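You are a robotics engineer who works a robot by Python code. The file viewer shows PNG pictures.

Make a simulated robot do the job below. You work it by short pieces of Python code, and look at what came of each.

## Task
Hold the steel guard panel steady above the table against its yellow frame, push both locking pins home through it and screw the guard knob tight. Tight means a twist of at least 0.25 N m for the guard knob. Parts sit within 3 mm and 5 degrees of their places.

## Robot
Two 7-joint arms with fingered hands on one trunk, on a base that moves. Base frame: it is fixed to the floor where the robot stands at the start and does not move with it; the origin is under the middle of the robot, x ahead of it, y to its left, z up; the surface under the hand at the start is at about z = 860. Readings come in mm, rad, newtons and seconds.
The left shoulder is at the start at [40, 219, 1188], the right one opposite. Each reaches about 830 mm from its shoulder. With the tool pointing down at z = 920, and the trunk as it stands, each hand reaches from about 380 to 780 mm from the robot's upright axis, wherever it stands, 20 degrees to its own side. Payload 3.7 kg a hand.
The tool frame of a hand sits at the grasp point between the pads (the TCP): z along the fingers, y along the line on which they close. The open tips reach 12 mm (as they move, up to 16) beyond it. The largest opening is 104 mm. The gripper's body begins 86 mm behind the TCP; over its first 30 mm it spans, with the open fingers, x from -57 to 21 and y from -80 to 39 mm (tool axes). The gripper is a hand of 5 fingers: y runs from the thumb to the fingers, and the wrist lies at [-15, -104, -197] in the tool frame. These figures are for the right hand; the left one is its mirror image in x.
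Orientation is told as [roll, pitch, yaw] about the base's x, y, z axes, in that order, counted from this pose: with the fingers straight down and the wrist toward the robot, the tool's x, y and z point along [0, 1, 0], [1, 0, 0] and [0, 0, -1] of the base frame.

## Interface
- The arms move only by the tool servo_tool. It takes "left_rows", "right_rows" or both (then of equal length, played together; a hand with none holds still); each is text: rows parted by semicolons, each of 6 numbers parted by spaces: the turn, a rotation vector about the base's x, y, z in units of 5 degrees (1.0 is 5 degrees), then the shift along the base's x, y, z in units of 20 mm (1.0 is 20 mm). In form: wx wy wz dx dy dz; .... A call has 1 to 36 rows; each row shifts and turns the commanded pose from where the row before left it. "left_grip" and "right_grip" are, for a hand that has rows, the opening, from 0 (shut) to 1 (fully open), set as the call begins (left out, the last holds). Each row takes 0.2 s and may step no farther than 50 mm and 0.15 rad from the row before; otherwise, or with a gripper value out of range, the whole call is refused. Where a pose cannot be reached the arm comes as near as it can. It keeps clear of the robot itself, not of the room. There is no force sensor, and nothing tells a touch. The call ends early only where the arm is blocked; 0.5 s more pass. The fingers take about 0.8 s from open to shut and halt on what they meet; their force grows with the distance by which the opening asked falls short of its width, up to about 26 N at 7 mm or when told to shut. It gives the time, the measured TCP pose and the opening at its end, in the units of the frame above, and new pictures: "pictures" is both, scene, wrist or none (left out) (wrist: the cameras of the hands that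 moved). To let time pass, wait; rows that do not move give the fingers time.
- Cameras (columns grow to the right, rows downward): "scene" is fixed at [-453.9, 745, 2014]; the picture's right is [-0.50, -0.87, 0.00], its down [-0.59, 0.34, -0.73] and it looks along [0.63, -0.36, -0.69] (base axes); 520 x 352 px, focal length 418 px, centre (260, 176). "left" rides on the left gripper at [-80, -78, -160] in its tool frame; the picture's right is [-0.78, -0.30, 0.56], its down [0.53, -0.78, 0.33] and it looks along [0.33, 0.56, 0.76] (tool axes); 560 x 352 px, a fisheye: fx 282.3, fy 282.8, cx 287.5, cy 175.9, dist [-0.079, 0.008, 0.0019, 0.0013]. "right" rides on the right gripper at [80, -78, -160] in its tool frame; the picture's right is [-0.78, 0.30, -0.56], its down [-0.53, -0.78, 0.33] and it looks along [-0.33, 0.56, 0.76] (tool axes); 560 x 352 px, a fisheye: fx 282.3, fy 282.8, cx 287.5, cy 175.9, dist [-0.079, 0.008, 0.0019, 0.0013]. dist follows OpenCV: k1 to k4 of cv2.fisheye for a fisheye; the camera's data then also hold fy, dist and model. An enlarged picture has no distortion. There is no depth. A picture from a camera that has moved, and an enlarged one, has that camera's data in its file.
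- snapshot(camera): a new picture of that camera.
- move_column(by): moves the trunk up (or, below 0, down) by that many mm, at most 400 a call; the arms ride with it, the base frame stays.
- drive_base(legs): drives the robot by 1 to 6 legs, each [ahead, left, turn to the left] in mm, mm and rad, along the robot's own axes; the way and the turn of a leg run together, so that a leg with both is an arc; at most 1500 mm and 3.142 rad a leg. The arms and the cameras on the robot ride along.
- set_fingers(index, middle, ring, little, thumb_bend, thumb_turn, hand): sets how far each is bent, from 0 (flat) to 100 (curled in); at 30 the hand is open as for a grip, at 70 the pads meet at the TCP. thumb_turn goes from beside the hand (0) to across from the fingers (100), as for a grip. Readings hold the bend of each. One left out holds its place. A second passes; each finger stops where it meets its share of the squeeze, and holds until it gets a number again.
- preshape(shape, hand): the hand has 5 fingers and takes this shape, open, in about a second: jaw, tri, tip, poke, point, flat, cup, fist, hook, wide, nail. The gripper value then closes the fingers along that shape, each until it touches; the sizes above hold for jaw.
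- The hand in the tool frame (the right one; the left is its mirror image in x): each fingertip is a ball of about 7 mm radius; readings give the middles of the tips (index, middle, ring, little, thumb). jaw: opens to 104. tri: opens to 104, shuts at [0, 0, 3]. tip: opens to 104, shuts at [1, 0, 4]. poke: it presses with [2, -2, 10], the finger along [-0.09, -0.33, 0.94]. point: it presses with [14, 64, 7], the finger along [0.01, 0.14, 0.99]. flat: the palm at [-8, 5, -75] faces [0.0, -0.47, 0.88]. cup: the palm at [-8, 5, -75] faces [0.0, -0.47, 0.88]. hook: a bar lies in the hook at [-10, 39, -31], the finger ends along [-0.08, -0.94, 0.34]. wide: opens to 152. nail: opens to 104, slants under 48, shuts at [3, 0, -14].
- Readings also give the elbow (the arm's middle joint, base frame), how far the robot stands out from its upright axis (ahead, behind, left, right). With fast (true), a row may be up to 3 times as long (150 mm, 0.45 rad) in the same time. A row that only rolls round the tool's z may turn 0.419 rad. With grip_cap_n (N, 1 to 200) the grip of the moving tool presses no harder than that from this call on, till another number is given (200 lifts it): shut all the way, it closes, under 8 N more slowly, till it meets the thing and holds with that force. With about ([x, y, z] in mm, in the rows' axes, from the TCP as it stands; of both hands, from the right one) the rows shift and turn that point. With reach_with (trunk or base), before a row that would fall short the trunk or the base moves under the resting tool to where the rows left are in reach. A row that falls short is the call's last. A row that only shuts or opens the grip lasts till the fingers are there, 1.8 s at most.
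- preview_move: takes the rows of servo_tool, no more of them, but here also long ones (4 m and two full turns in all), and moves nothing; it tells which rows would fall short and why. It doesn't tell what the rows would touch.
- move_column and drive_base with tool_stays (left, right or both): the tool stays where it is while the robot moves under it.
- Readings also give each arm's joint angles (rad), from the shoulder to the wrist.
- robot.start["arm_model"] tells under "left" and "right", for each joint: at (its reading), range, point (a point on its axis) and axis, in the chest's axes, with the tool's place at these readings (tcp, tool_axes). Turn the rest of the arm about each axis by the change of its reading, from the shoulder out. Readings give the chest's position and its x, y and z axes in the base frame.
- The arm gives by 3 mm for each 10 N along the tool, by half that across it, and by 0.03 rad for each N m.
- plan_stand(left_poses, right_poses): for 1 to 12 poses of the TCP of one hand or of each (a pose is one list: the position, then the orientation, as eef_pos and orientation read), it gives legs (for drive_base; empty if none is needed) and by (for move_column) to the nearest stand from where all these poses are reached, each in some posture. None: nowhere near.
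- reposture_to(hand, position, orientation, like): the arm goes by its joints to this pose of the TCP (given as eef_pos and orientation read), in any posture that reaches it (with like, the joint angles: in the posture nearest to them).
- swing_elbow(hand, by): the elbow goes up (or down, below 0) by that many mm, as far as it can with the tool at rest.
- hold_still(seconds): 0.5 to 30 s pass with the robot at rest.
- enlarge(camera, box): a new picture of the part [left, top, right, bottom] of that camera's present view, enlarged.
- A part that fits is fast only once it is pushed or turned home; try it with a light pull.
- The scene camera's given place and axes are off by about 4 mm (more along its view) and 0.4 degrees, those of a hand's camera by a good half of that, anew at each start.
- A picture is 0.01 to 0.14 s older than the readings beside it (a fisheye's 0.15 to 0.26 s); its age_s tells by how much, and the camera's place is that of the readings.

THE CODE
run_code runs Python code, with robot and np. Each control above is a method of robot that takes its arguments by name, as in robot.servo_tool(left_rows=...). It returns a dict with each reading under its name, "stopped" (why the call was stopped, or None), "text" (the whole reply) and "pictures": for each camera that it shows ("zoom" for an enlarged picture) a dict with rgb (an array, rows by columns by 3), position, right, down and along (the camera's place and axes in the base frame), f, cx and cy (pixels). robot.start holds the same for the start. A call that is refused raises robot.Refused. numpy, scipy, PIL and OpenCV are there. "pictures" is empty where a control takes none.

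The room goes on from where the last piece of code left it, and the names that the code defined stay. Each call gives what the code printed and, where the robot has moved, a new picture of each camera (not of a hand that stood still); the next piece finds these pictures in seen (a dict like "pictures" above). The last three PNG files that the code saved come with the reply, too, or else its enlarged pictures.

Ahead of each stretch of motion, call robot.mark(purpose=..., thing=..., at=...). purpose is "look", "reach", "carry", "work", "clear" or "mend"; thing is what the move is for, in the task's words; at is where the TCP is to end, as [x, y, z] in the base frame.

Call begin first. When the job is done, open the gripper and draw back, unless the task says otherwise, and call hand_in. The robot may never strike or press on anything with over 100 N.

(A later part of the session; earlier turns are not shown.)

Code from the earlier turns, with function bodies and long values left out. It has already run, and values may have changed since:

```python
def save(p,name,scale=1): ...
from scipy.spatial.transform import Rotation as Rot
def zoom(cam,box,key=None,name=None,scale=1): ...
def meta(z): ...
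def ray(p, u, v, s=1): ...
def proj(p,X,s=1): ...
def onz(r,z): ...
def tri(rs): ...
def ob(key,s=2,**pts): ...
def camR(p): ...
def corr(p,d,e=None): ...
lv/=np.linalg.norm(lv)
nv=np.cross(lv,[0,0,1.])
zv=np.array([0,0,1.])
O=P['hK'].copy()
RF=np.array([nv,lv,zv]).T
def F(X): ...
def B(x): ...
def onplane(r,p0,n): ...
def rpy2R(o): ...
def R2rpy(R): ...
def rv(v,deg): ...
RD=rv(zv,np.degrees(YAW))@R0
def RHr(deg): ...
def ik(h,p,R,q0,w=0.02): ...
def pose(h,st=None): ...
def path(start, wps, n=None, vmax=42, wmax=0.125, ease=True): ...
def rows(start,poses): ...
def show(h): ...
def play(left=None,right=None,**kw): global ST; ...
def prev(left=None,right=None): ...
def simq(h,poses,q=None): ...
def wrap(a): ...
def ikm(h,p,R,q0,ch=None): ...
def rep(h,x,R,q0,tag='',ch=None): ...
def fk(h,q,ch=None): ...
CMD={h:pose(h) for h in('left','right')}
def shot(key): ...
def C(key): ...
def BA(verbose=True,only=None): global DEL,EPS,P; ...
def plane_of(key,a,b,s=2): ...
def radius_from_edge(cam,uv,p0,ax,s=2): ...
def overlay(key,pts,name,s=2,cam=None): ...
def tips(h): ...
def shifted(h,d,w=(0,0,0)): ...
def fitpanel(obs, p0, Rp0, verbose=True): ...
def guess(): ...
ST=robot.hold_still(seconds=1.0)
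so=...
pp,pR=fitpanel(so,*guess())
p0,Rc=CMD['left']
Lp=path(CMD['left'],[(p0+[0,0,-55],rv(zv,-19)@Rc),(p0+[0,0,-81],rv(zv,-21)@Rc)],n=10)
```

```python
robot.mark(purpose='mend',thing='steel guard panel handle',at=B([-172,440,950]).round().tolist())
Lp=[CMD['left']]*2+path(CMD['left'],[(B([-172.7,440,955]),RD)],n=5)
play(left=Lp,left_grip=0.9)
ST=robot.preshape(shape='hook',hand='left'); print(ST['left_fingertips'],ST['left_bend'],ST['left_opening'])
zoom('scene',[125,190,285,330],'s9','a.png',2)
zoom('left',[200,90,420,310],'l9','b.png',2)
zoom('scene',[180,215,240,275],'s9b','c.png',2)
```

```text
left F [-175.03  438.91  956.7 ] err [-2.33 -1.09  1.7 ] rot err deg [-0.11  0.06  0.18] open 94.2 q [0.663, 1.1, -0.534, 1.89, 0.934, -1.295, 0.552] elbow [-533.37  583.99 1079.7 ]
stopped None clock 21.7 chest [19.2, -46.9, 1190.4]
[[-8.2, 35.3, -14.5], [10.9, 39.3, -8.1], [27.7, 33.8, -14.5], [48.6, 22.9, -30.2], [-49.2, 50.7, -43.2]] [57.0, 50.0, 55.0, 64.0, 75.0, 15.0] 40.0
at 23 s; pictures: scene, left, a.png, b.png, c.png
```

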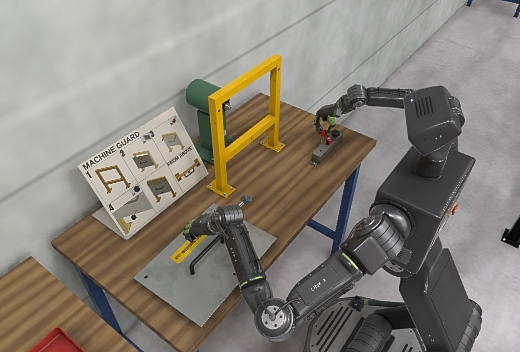

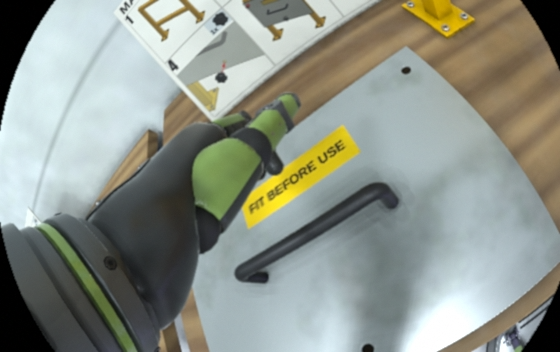

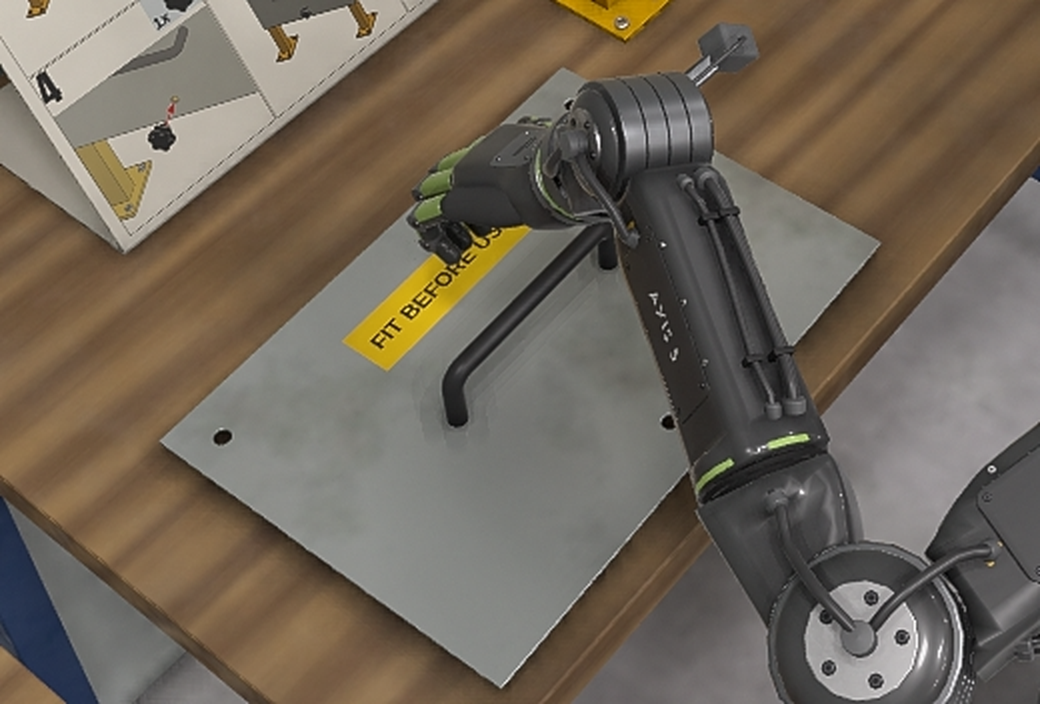

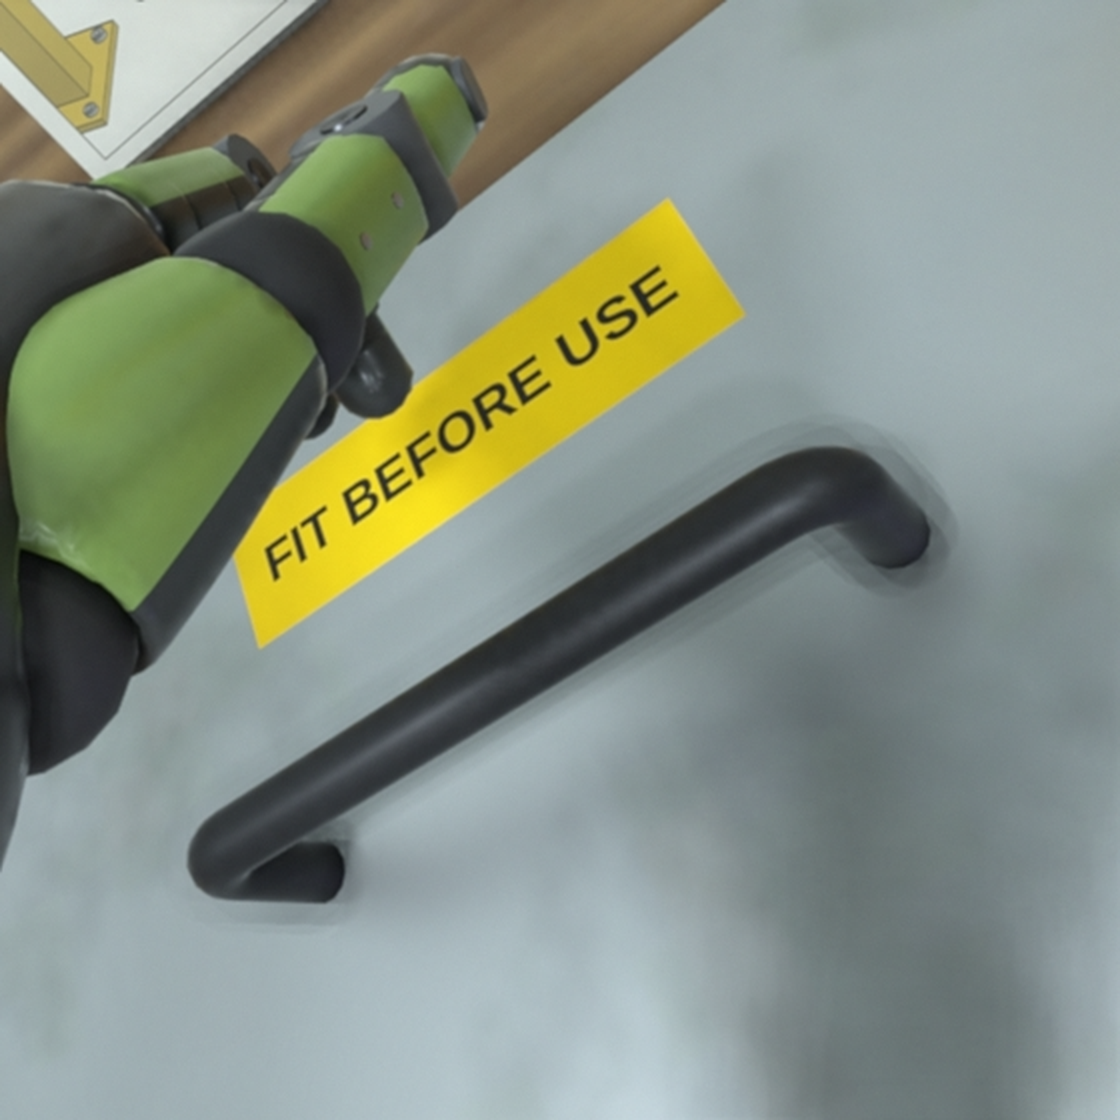

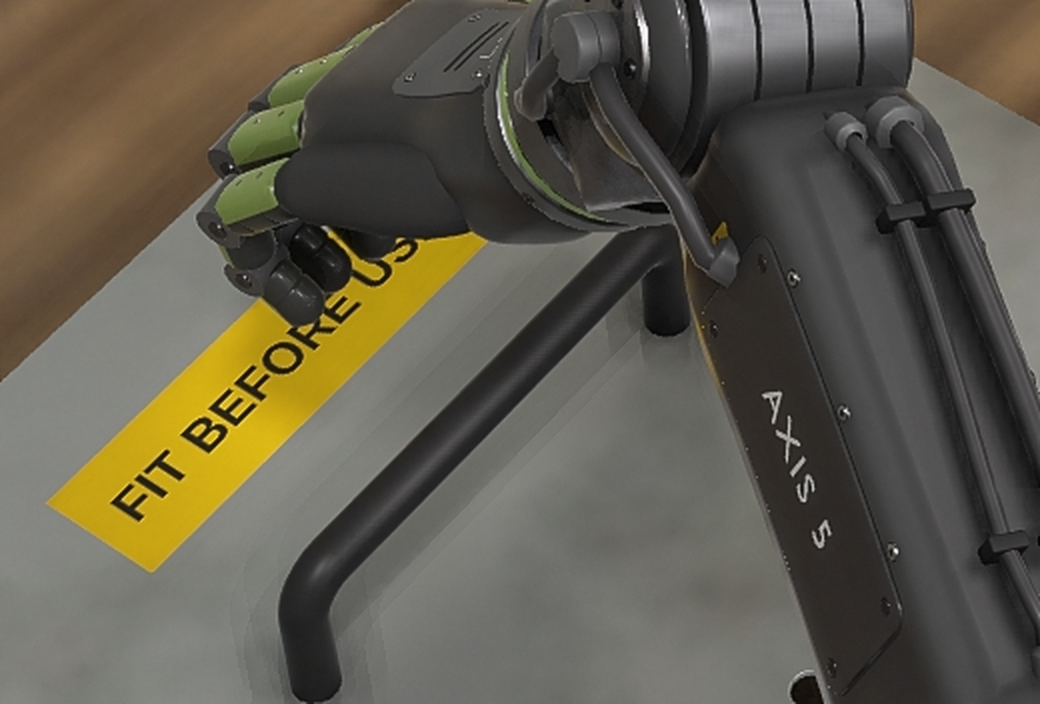

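```python
pp,pR=fitpanel([('s9','TL',160,441),('s9','hL',222,437),('s9','BL',501,688),('s9','BR',881,242),('s9','TR',563,68),('s9b','labTL',46,502),('s9b','labBL',151,573),('l9','labTR',669,197),('l9','labBR',746,314),('l9','labBL',259,649)],B([-172,452,883]),rv(lv,90)@RF)
print(np.degrees(Rot.from_matrix(pR@(rv(lv,90)@RF).T).as_rotvec())@RF)
o1,n1=plane_of('s9b',(390,496),(580,303))
o2,n2=plane_of('l9',(330,781),(700,546))
for l in (410,454,500):
    X=np.linalg.solve(np.array([n1,n2,lv]),[n1@o1,n2@o2,lv@O+l]);print('bar',F(X), pR.T@(X-pp))
```

```text
res [ 0.4 -1.   0.  -0.6 -0.  -1.1  1.3  1.1  0.4 -0.3  0.   2.3  0.7  1.2 -0.4 -0.9  0.2 -0.5 -1.1 -1.1]
centre F [-171.63  452.43  884.57] rot vs upright (n,l,z) deg [-1.27 90.17  1.23]
bar centre in tool [13.58  3.6  27.6 ] rot in hand (n,l,z of panel) [-1.42  0.12  0.09]
[-0.03  0.18  1.59]
bar [-173.07  410.    933.83] [-49.24 -42.39  -2.77]
bar [-175.96  454.    936.51] [-51.93   1.67  -4.44]
bar [-178.97  500.    939.32] [-54.75  47.73  -6.18]
at 23 s; pictures: none, as the robot has not moved
```

```python
barc=B([-172,452.4,928.5]); Rk=rv(zv,1.6)@rv(nv,-8)@RD
off=RF@np.array([1.2,.8,-1.2])
def hk(y,z): return (barc-Rk@np.array([15,y,z])+off,Rk)
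robot.mark(purpose='mend',thing='steel guard panel handle',at=hk(17,-42)[0].round().tolist())
Lp=path(CMD['left'],[hk(1,-10),hk(3,-38),hk(8,-42),hk(17,-42)],n=8)
play(left=Lp)
print(ST['left_fingertips'],ST['left_bend'],ST['left_opening'])
zoom('scene',[125,190,285,330],'s10','a.png',2)
zoom('left',[200,60,420,280],'l10','b.png',2)
zoom('scene',[175,220,235,280],'s10b','c.png',2)
```

```text
left F [-188.93  430.42  888.8 ] err [-1.71 -1.62  1.  ] rot err deg [ 0.04  0.   -0.11] open 40.0 q [0.452, 1.141, -0.531, 1.866, 0.955, -1.026, 0.621] elbow [-560.62  592.03 1068.2 ]
stopped None clock 25.4 chest [18.4, -48.7, 1187.9]
[[-7.6, 32.8, -17.9], [10.9, 36.8, -10.5], [28.0, 30.9, -16.1], [47.3, 22.3, -31.1], [-48.5, 48.0, -41.2]] [59.0, 52.0, 58.0, 67.0, 76.0, 14.0] 40.0
at 25 s; pictures: scene, left, a.png, b.png, c.png
```

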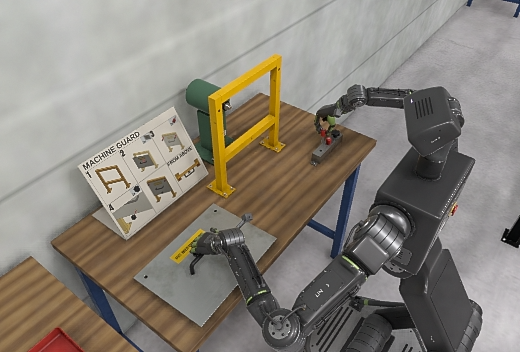

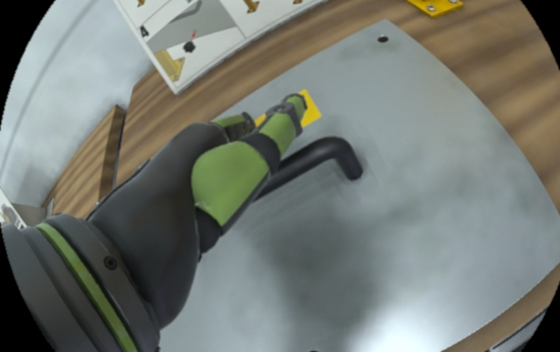

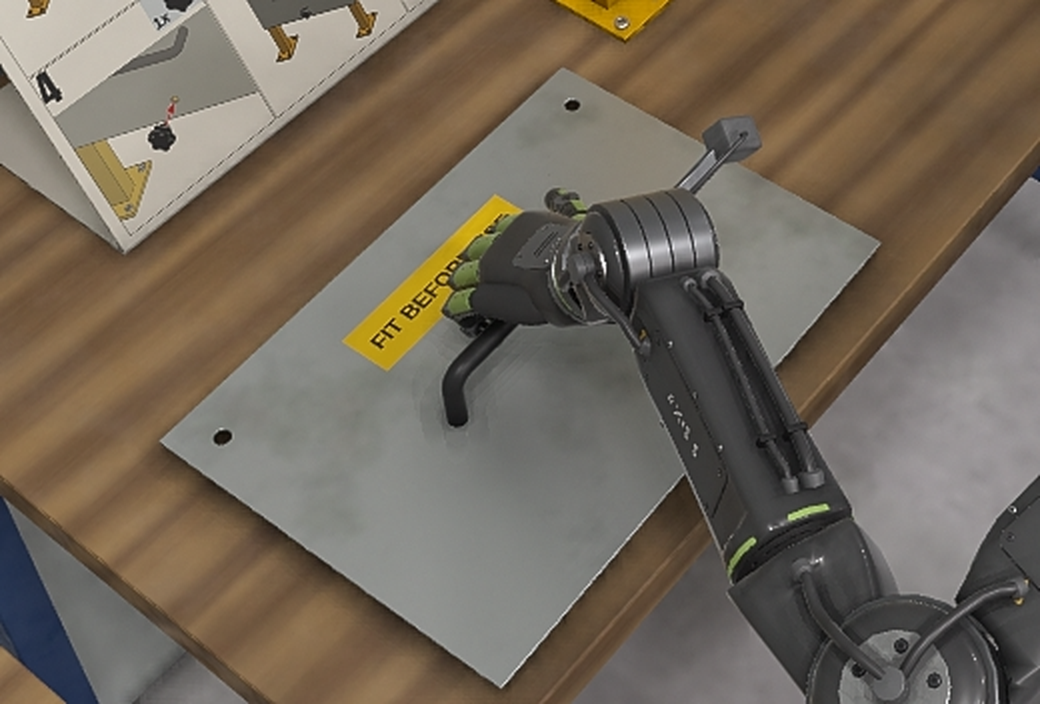

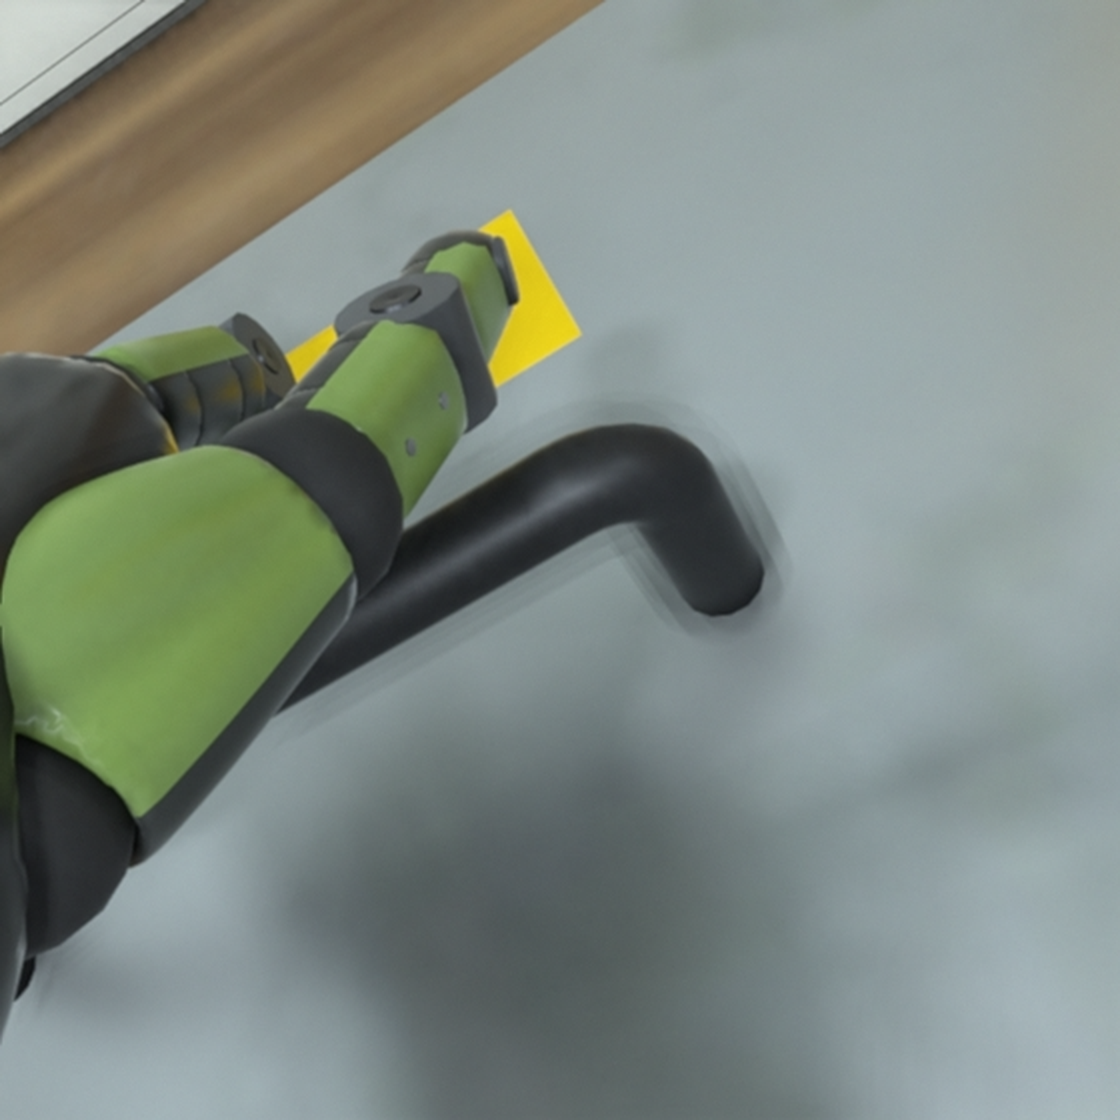

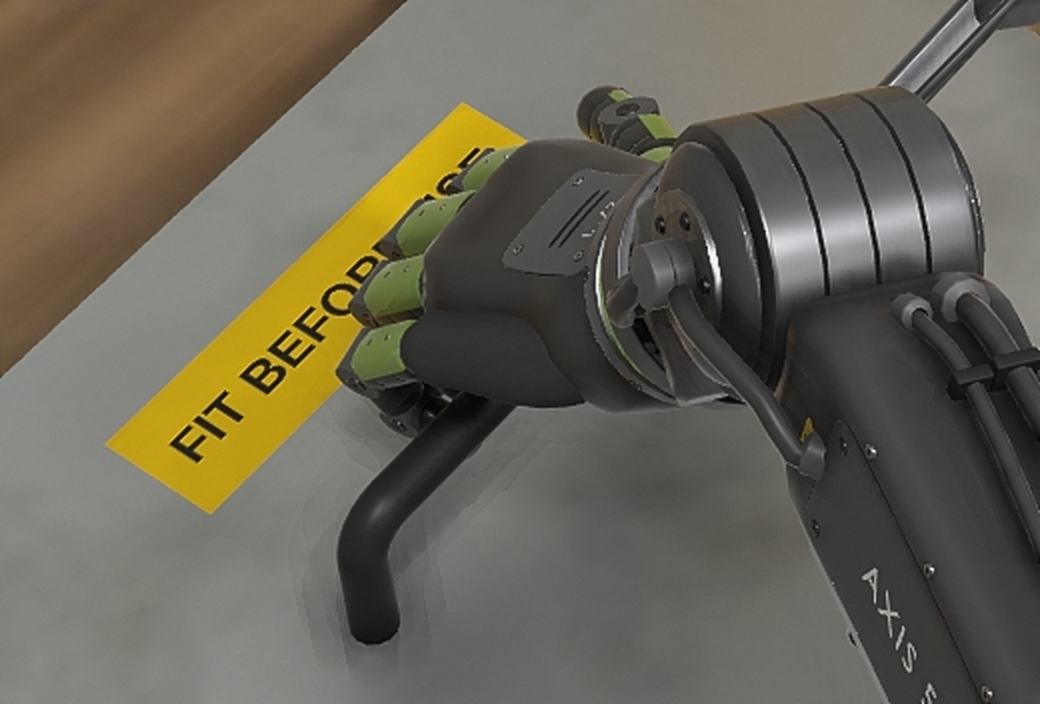

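```python
play(left=[CMD['left']]*6,left_grip=0)
print(ST['left_fingertips'],ST['left_bend'],ST['left_opening'])
zoom('scene',[125,190,285,330],'s11','a.png',2)
zoom('left',[200,60,420,280],'l11','b.png',2)
zoom('scene',[175,220,235,280],'s11b','c.png',2)
```

```text
left F [-188.38  430.94  883.3 ] err [-1.16 -1.09 -4.5 ] rot err deg [-0.38  0.73 -0.16] open 21.5 q [0.447, 1.14, -0.534, 1.861, 0.96, -1.021, 0.62] elbow [-563.07  593.41 1067.2 ]
stopped None clock 27.1 chest [19.4, -46.1, 1187.6]
[[-6.9, 14.7, -28.7], [10.0, 7.6, -33.3], [27.1, 2.9, -38.3], [45.3, 12.1, -36.3], [-40.0, 51.6, -43.3]] [78.0, 83.0, 84.0, 75.0, 82.0, 14.0] 21.5
at 27 s; pictures: scene, left, a.png, b.png, c.png
```

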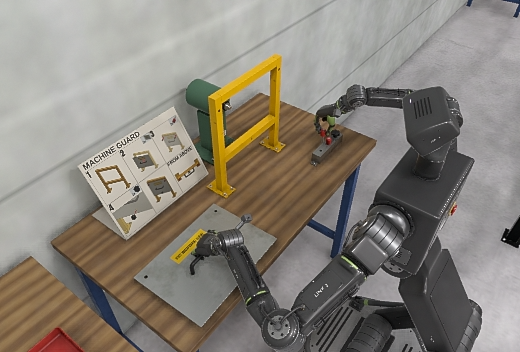

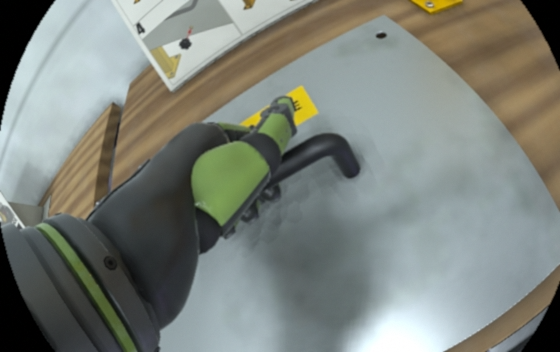

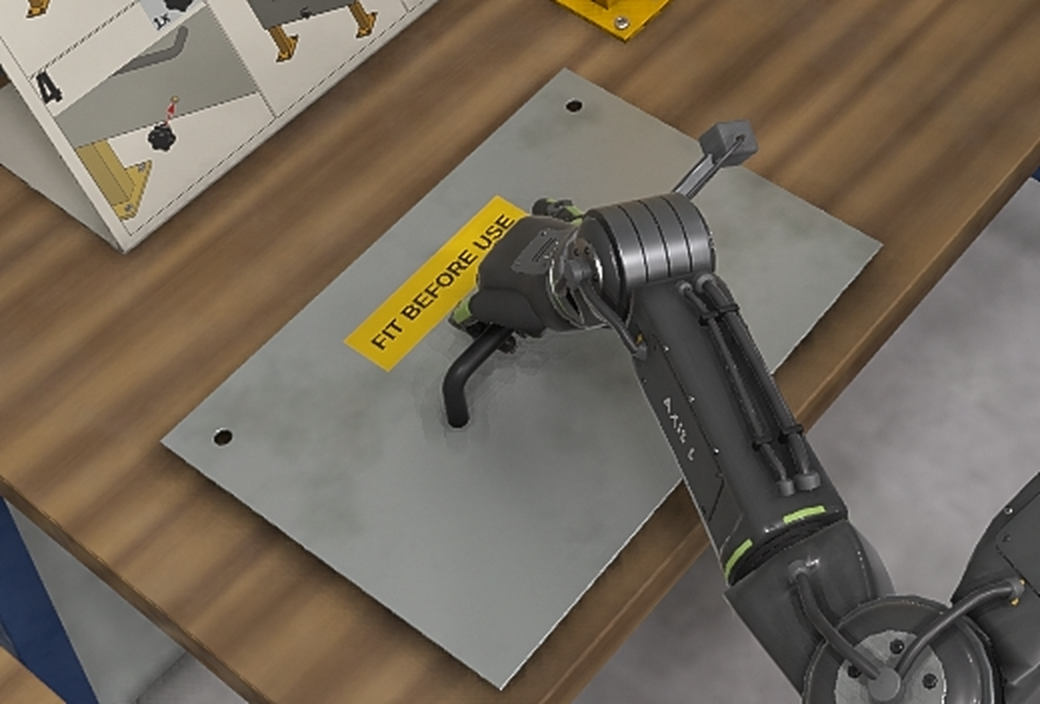

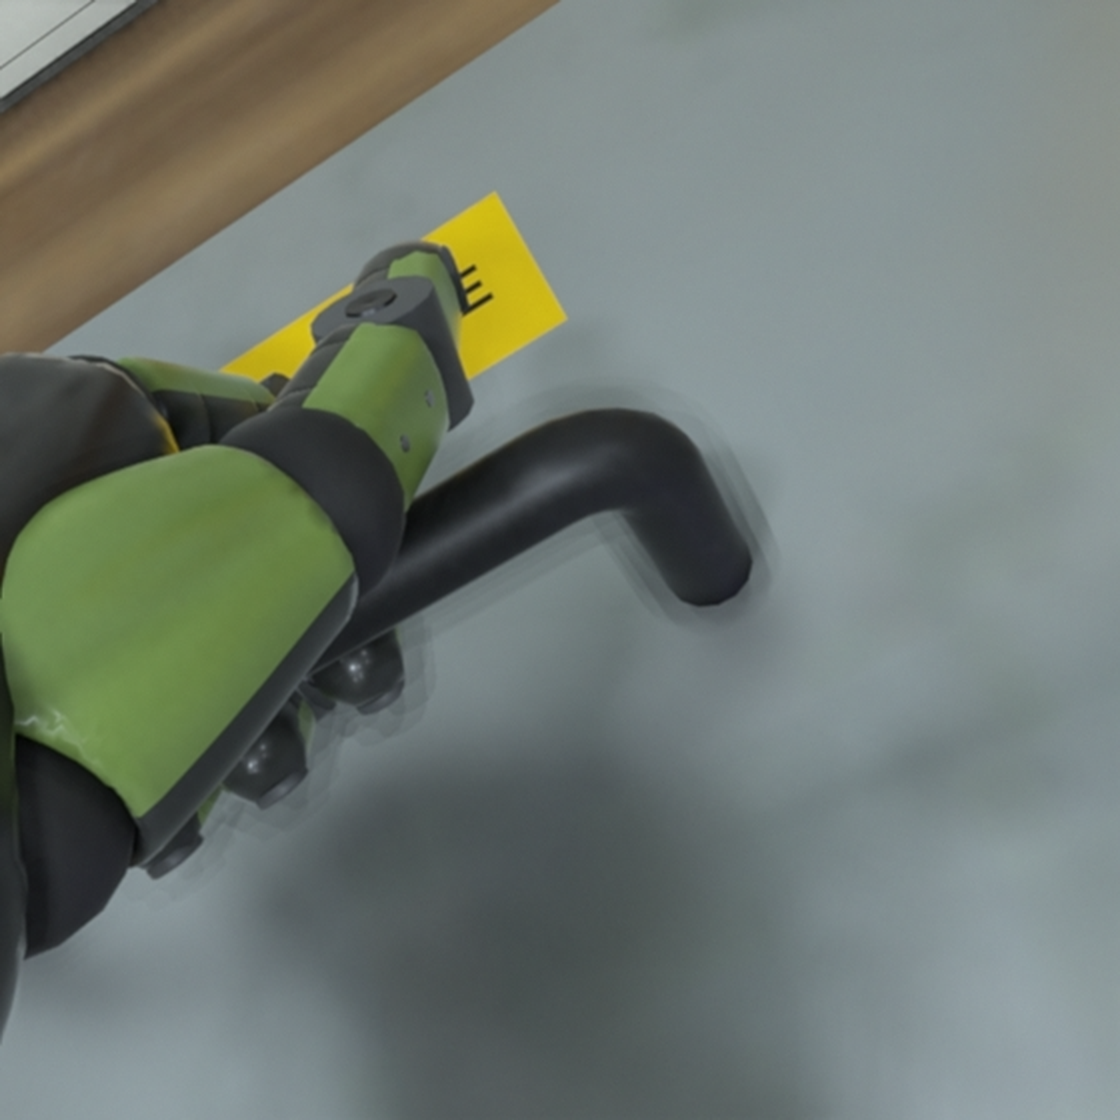

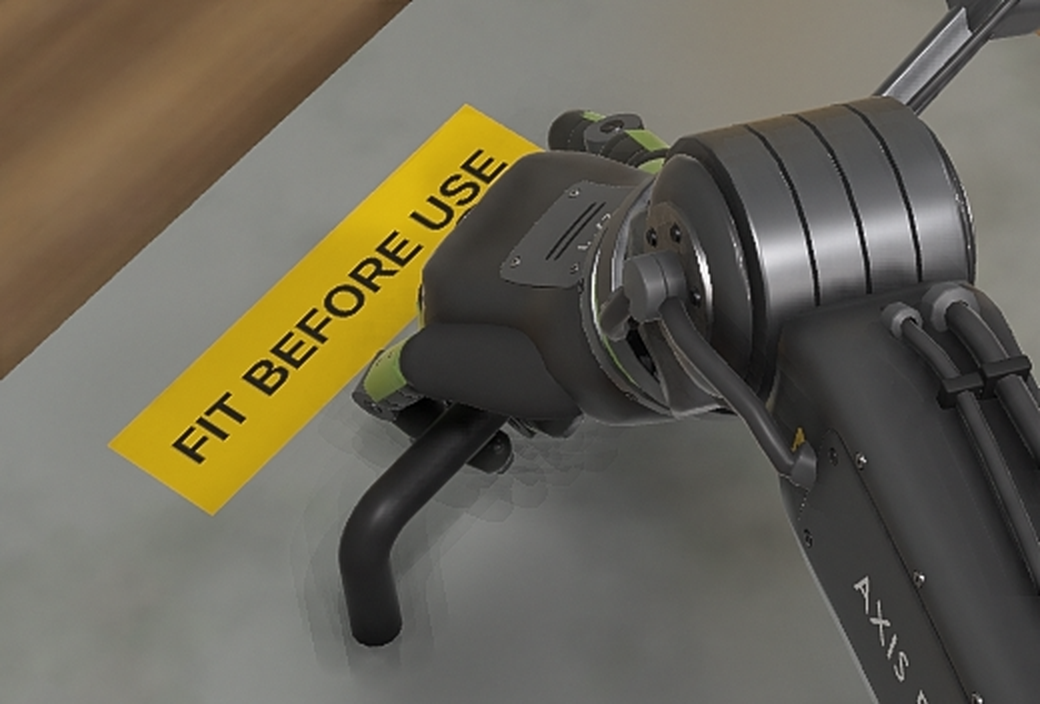

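```python
play(left=[hk(16.5,-47),hk(16,-51),hk(15.5,-54),hk(15,-56),hk(15,-56),hk(15,-56)])
print(ST['left_fingertips'],ST['left_bend'],ST['left_opening'])
zoom('scene',[125,190,285,330],'s12','a.png',2)
zoom('left',[200,60,420,280],'l12','b.png',2)
zoom('scene',[175,220,235,280],'s12b','c.png',2)
```

```text
left F [-186.57  429.07  875.1 ] err [-1.41 -1.07  1.17] rot err deg [ 0.03  0.12 -0.05] open 12.8 q [0.44, 1.119, -0.543, 1.845, 0.929, -1.004, 0.62] elbow [-562.99  592.08 1062.  ]
stopped None clock 28.8 chest [19.0, -47.2, 1187.8]
[[-7.1, 5.0, -37.1], [9.4, -0.2, -45.9], [27.1, -0.3, -51.4], [44.4, 9.7, -39.8], [-38.6, 53.3, -43.7]] [85.0, 91.0, 91.0, 78.0, 82.0, 13.0] 12.8
at 29 s; pictures: scene, left, a.png, b.png, c.png
```

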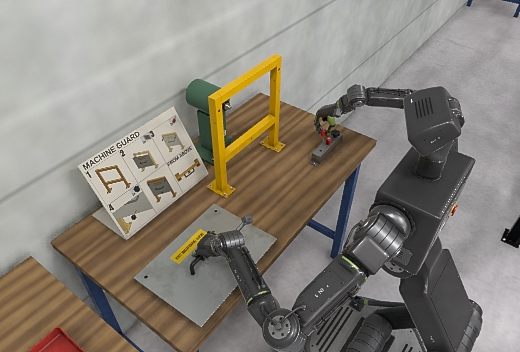

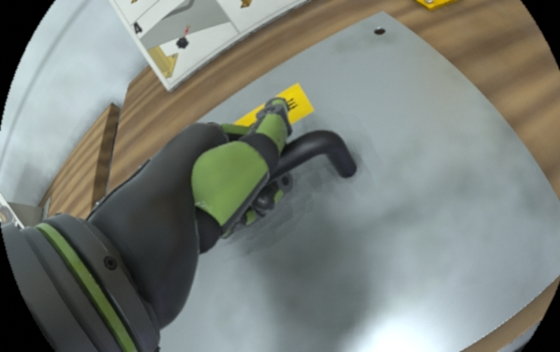

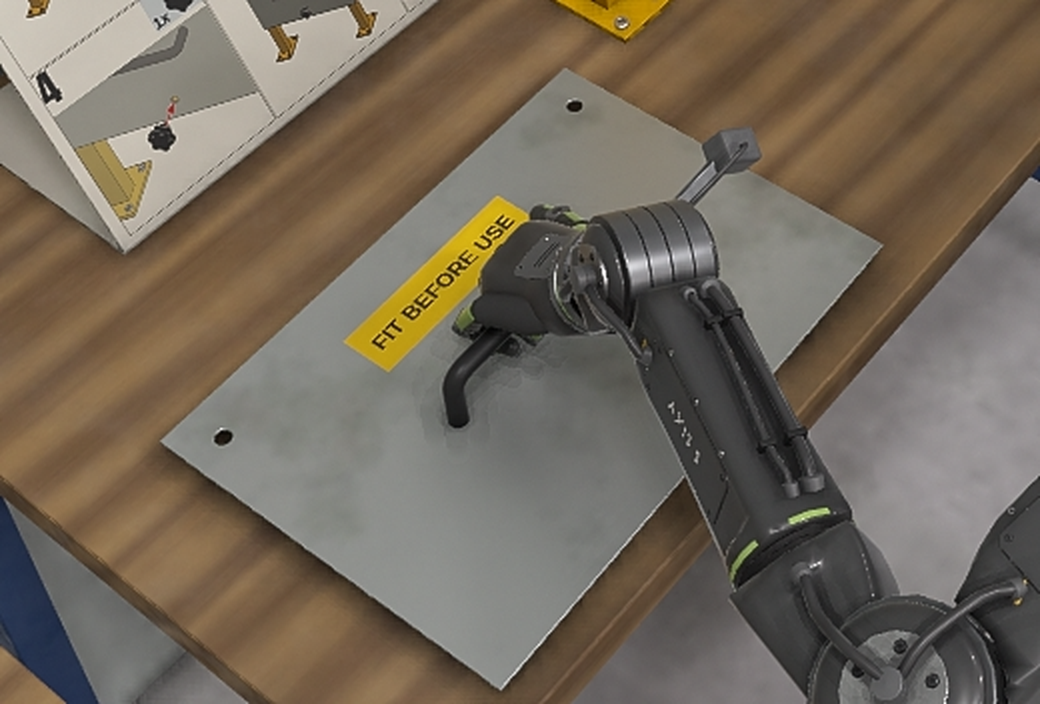

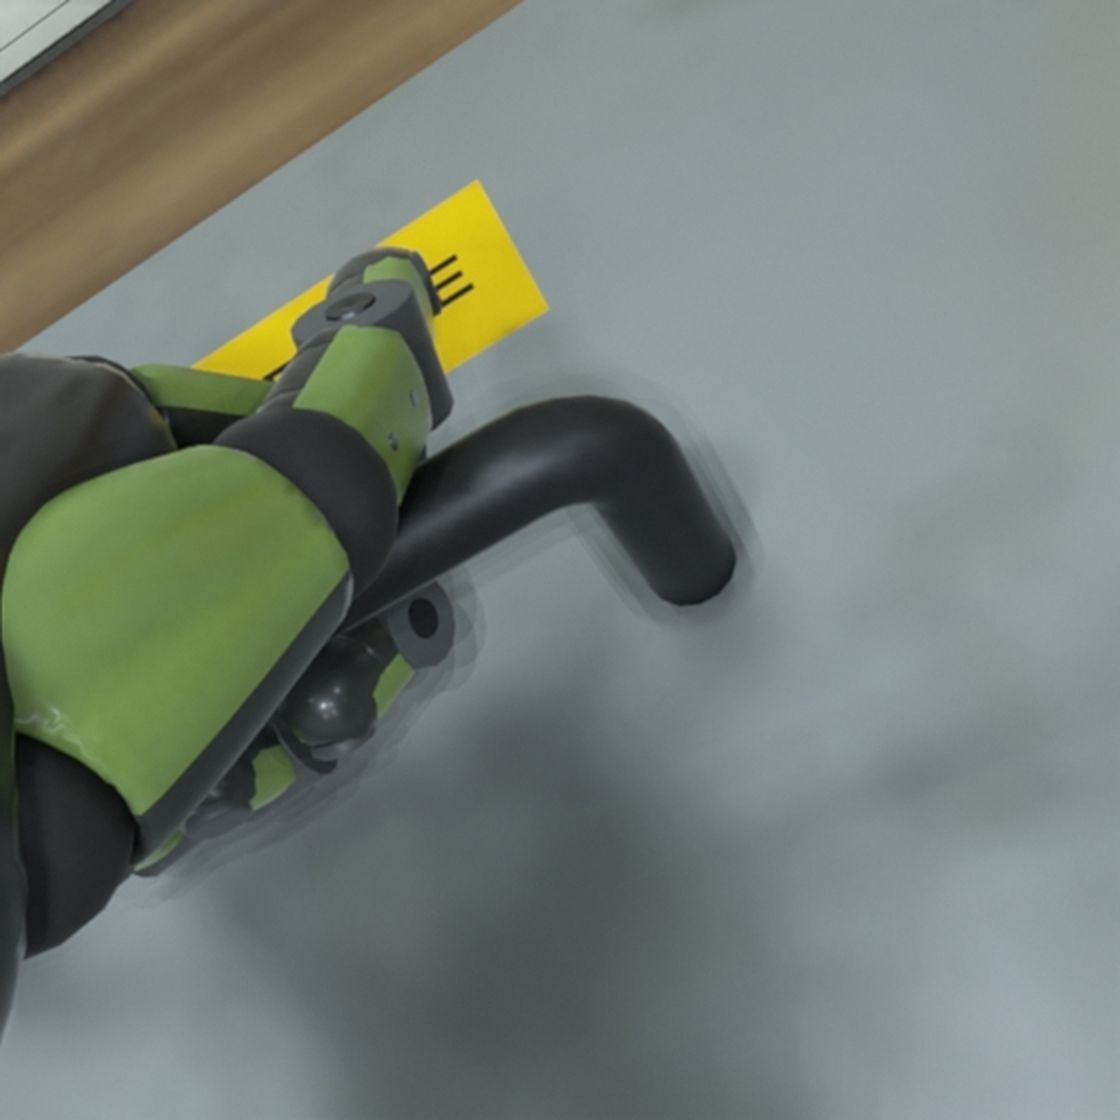

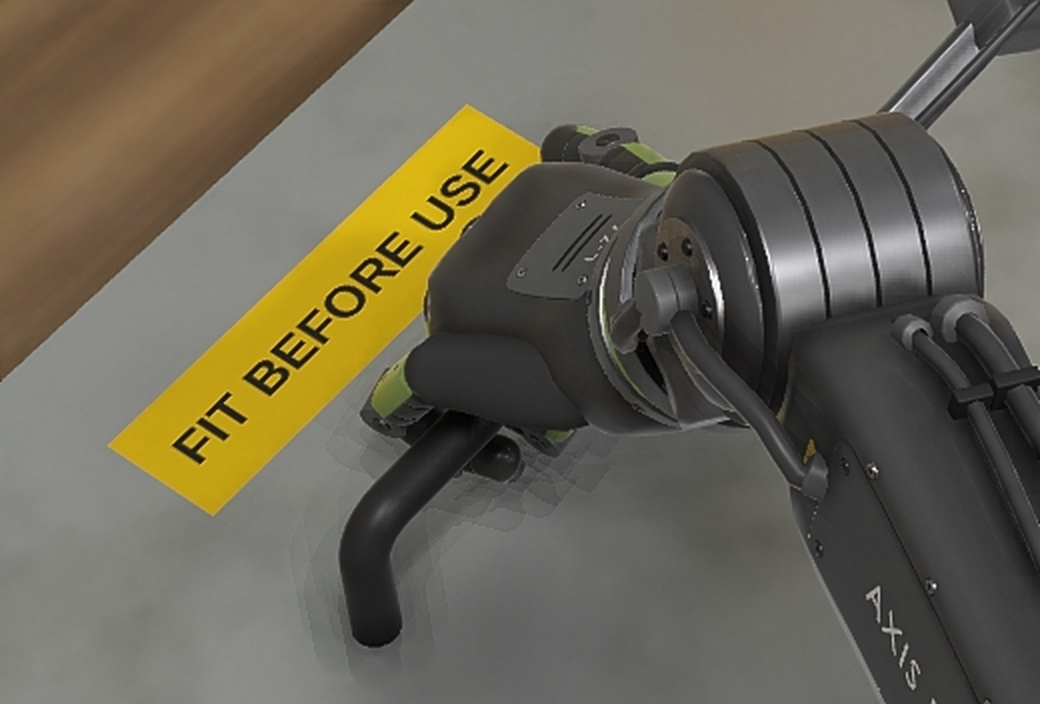

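```python
ST=robot.set_fingers(thumb_bend=5,hand='left'); show('left'); print(ST['left_fingertips'],ST['left_bend'],ST['left_opening'],ST['left_shape'])
zoom('scene',[175,215,245,280],'s13b','c.png',2)
```

```text
left F [-186.71  429.25  875.  ] err [-1.55 -0.9   1.07] rot err deg [ 0.03  0.12 -0.05] open 85.3 q [0.44, 1.121, -0.543, 1.847, 0.929, -1.004, 0.62] elbow [-562.99  592.08 1062.  ]
[[-7.7, 4.4, -37.9], [9.5, 0.3, -47.4], [27.3, -0.6, -52.0], [44.4, 9.7, -39.8], [-100.7, -24.0, -56.1]] [86.0, 92.0, 92.0, 78.0, 2.0, 14.0] 85.3 fingers
at 30 s; pictures: scene, left, c.png
```

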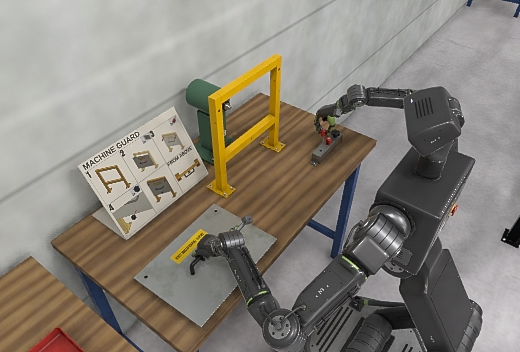

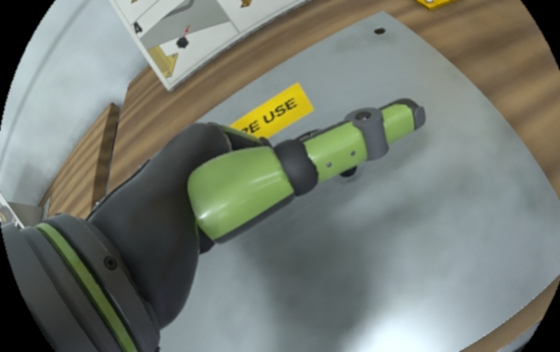

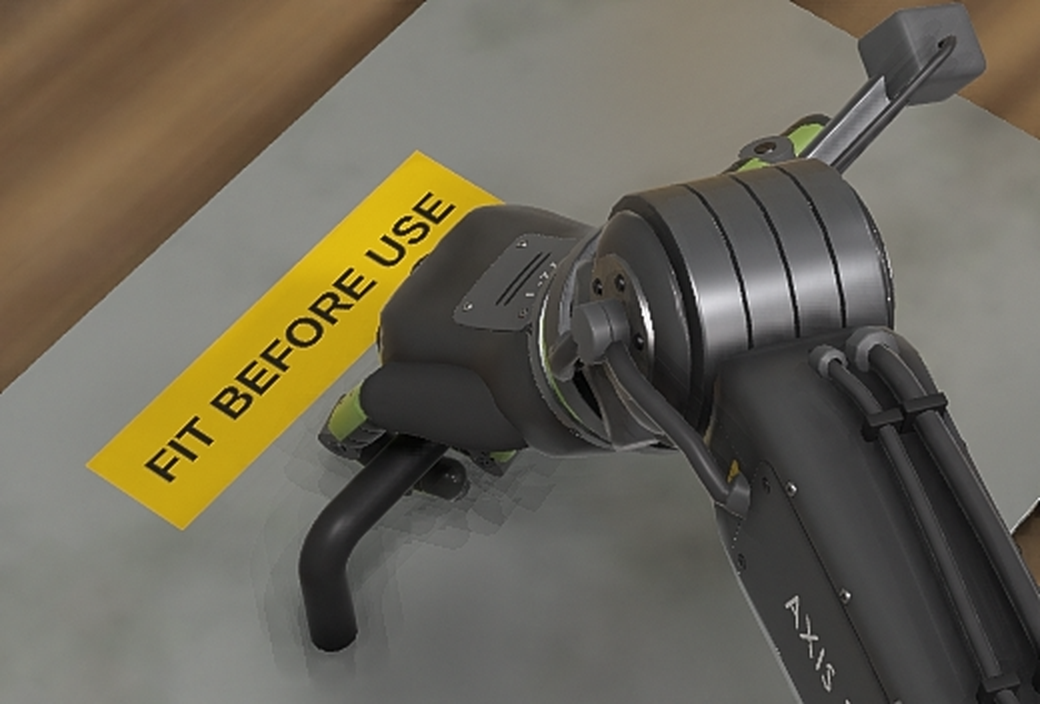

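```python
ST=robot.set_fingers(thumb_bend=3,thumb_turn=100,hand='left'); show('left'); print(ST['left_fingertips'],ST['left_bend'],ST['left_opening'],ST['left_shape'])
print('tips F',[F(t) for t in tips('left')])
zoom('scene',[175,215,245,280],'s14b','c.png',2)
zoom('left',[200,110,420,350],'l14','b.png',2)
```

```text
left F [-186.62  429.21  875.  ] err [-1.46 -0.94  1.07] rot err deg [ 0.03  0.12 -0.05] open 84.7 q [0.44, 1.121, -0.543, 1.845, 0.929, -1.004, 0.62] elbow [-562.99  592.08 1062.  ]
[[-7.7, 4.4, -37.9], [9.5, 0.3, -47.4], [27.3, -0.6, -52.0], [45.2, 8.2, -40.7], [-70.5, -71.6, -29.1]] [86.0, 92.0, 92.0, 77.0, 4.0, 49.0] 84.7 fingers
tips F [array([-182.08,  426.95,  913.59]), array([-186.66,  445.19,  920.63]), array([-188.05,  463.42,  922.72]), array([-179.72,  479.81,  909.03]), array([-256.34,  361.51,  913.73])]
at 31 s; pictures: scene, c.png, b.png
```

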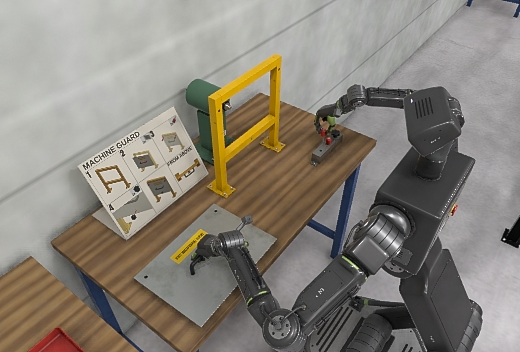

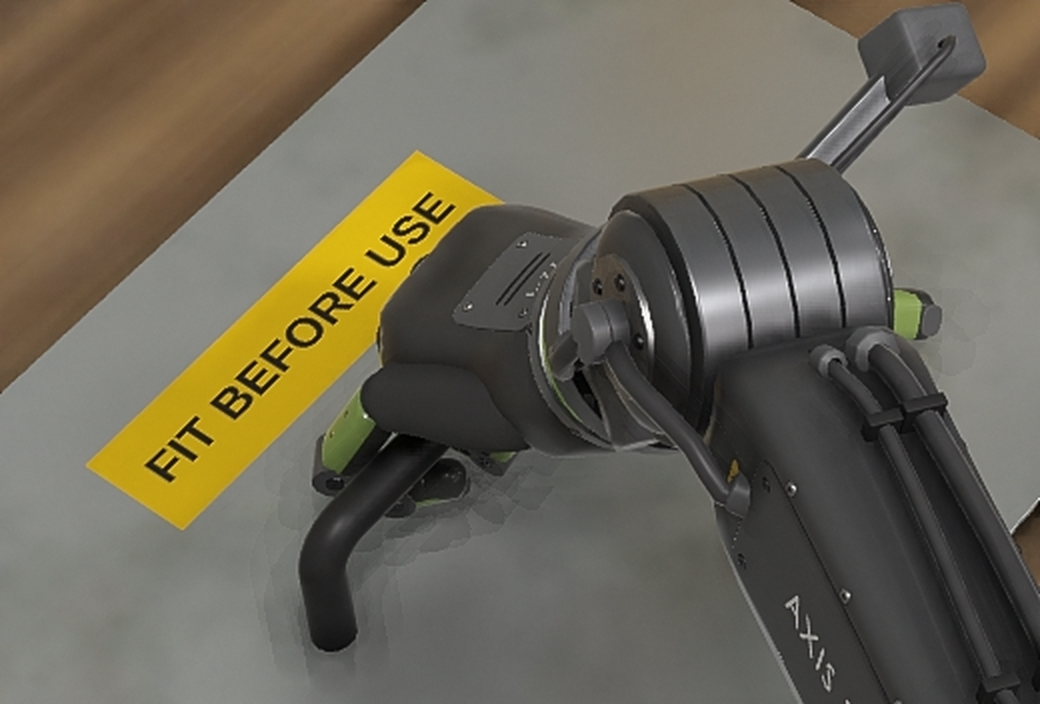

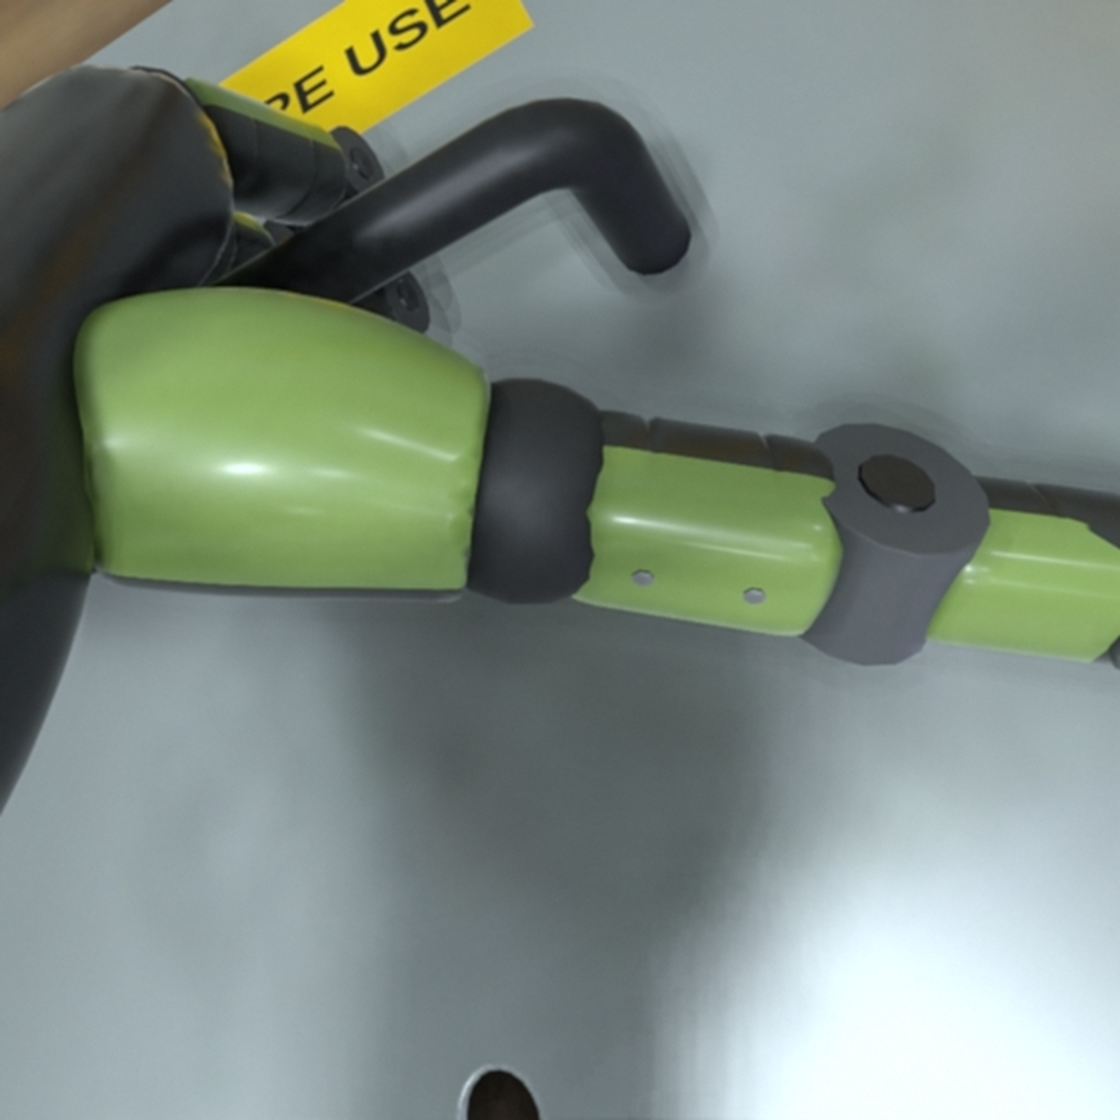

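```python
ST=robot.hold_still(seconds=1.0); show('left'); print(ST['left_fingertips'],ST['left_bend'],ST['left_opening'],ST['left_shape'])
print('tips F',[F(t) for t in tips('left')])
zoom('scene',[175,215,245,280],'s15b','c.png',2)
zoom('left',[200,110,420,350],'l15','b.png',2)
```

```text
left F [-186.44  428.36  875.7 ] err [-1.28 -1.78  1.77] rot err deg [-0.08  0.17  0.07] open 74.3 q [0.442, 1.119, -0.543, 1.845, 0.932, -1.007, 0.62] elbow [-560.86  586.91 1063.  ]
[[-7.7, 4.4, -37.9], [9.5, 0.3, -47.4], [27.3, -0.6, -52.0], [45.2, 8.2, -40.7], [-23.9, -78.9, -8.2]] [86.0, 92.0, 92.0, 77.0, 0.0, 85.0] 74.3 fingers
tips F [array([-181.86,  426.2 ,  914.29]), array([-186.47,  444.44,  921.29]), array([-187.89,  462.67,  923.35]), array([-179.61,  479.06,  909.62]), array([-264.62,  403.57,  887.41])]
at 32 s; pictures: scene, left, c.png, b.png
```

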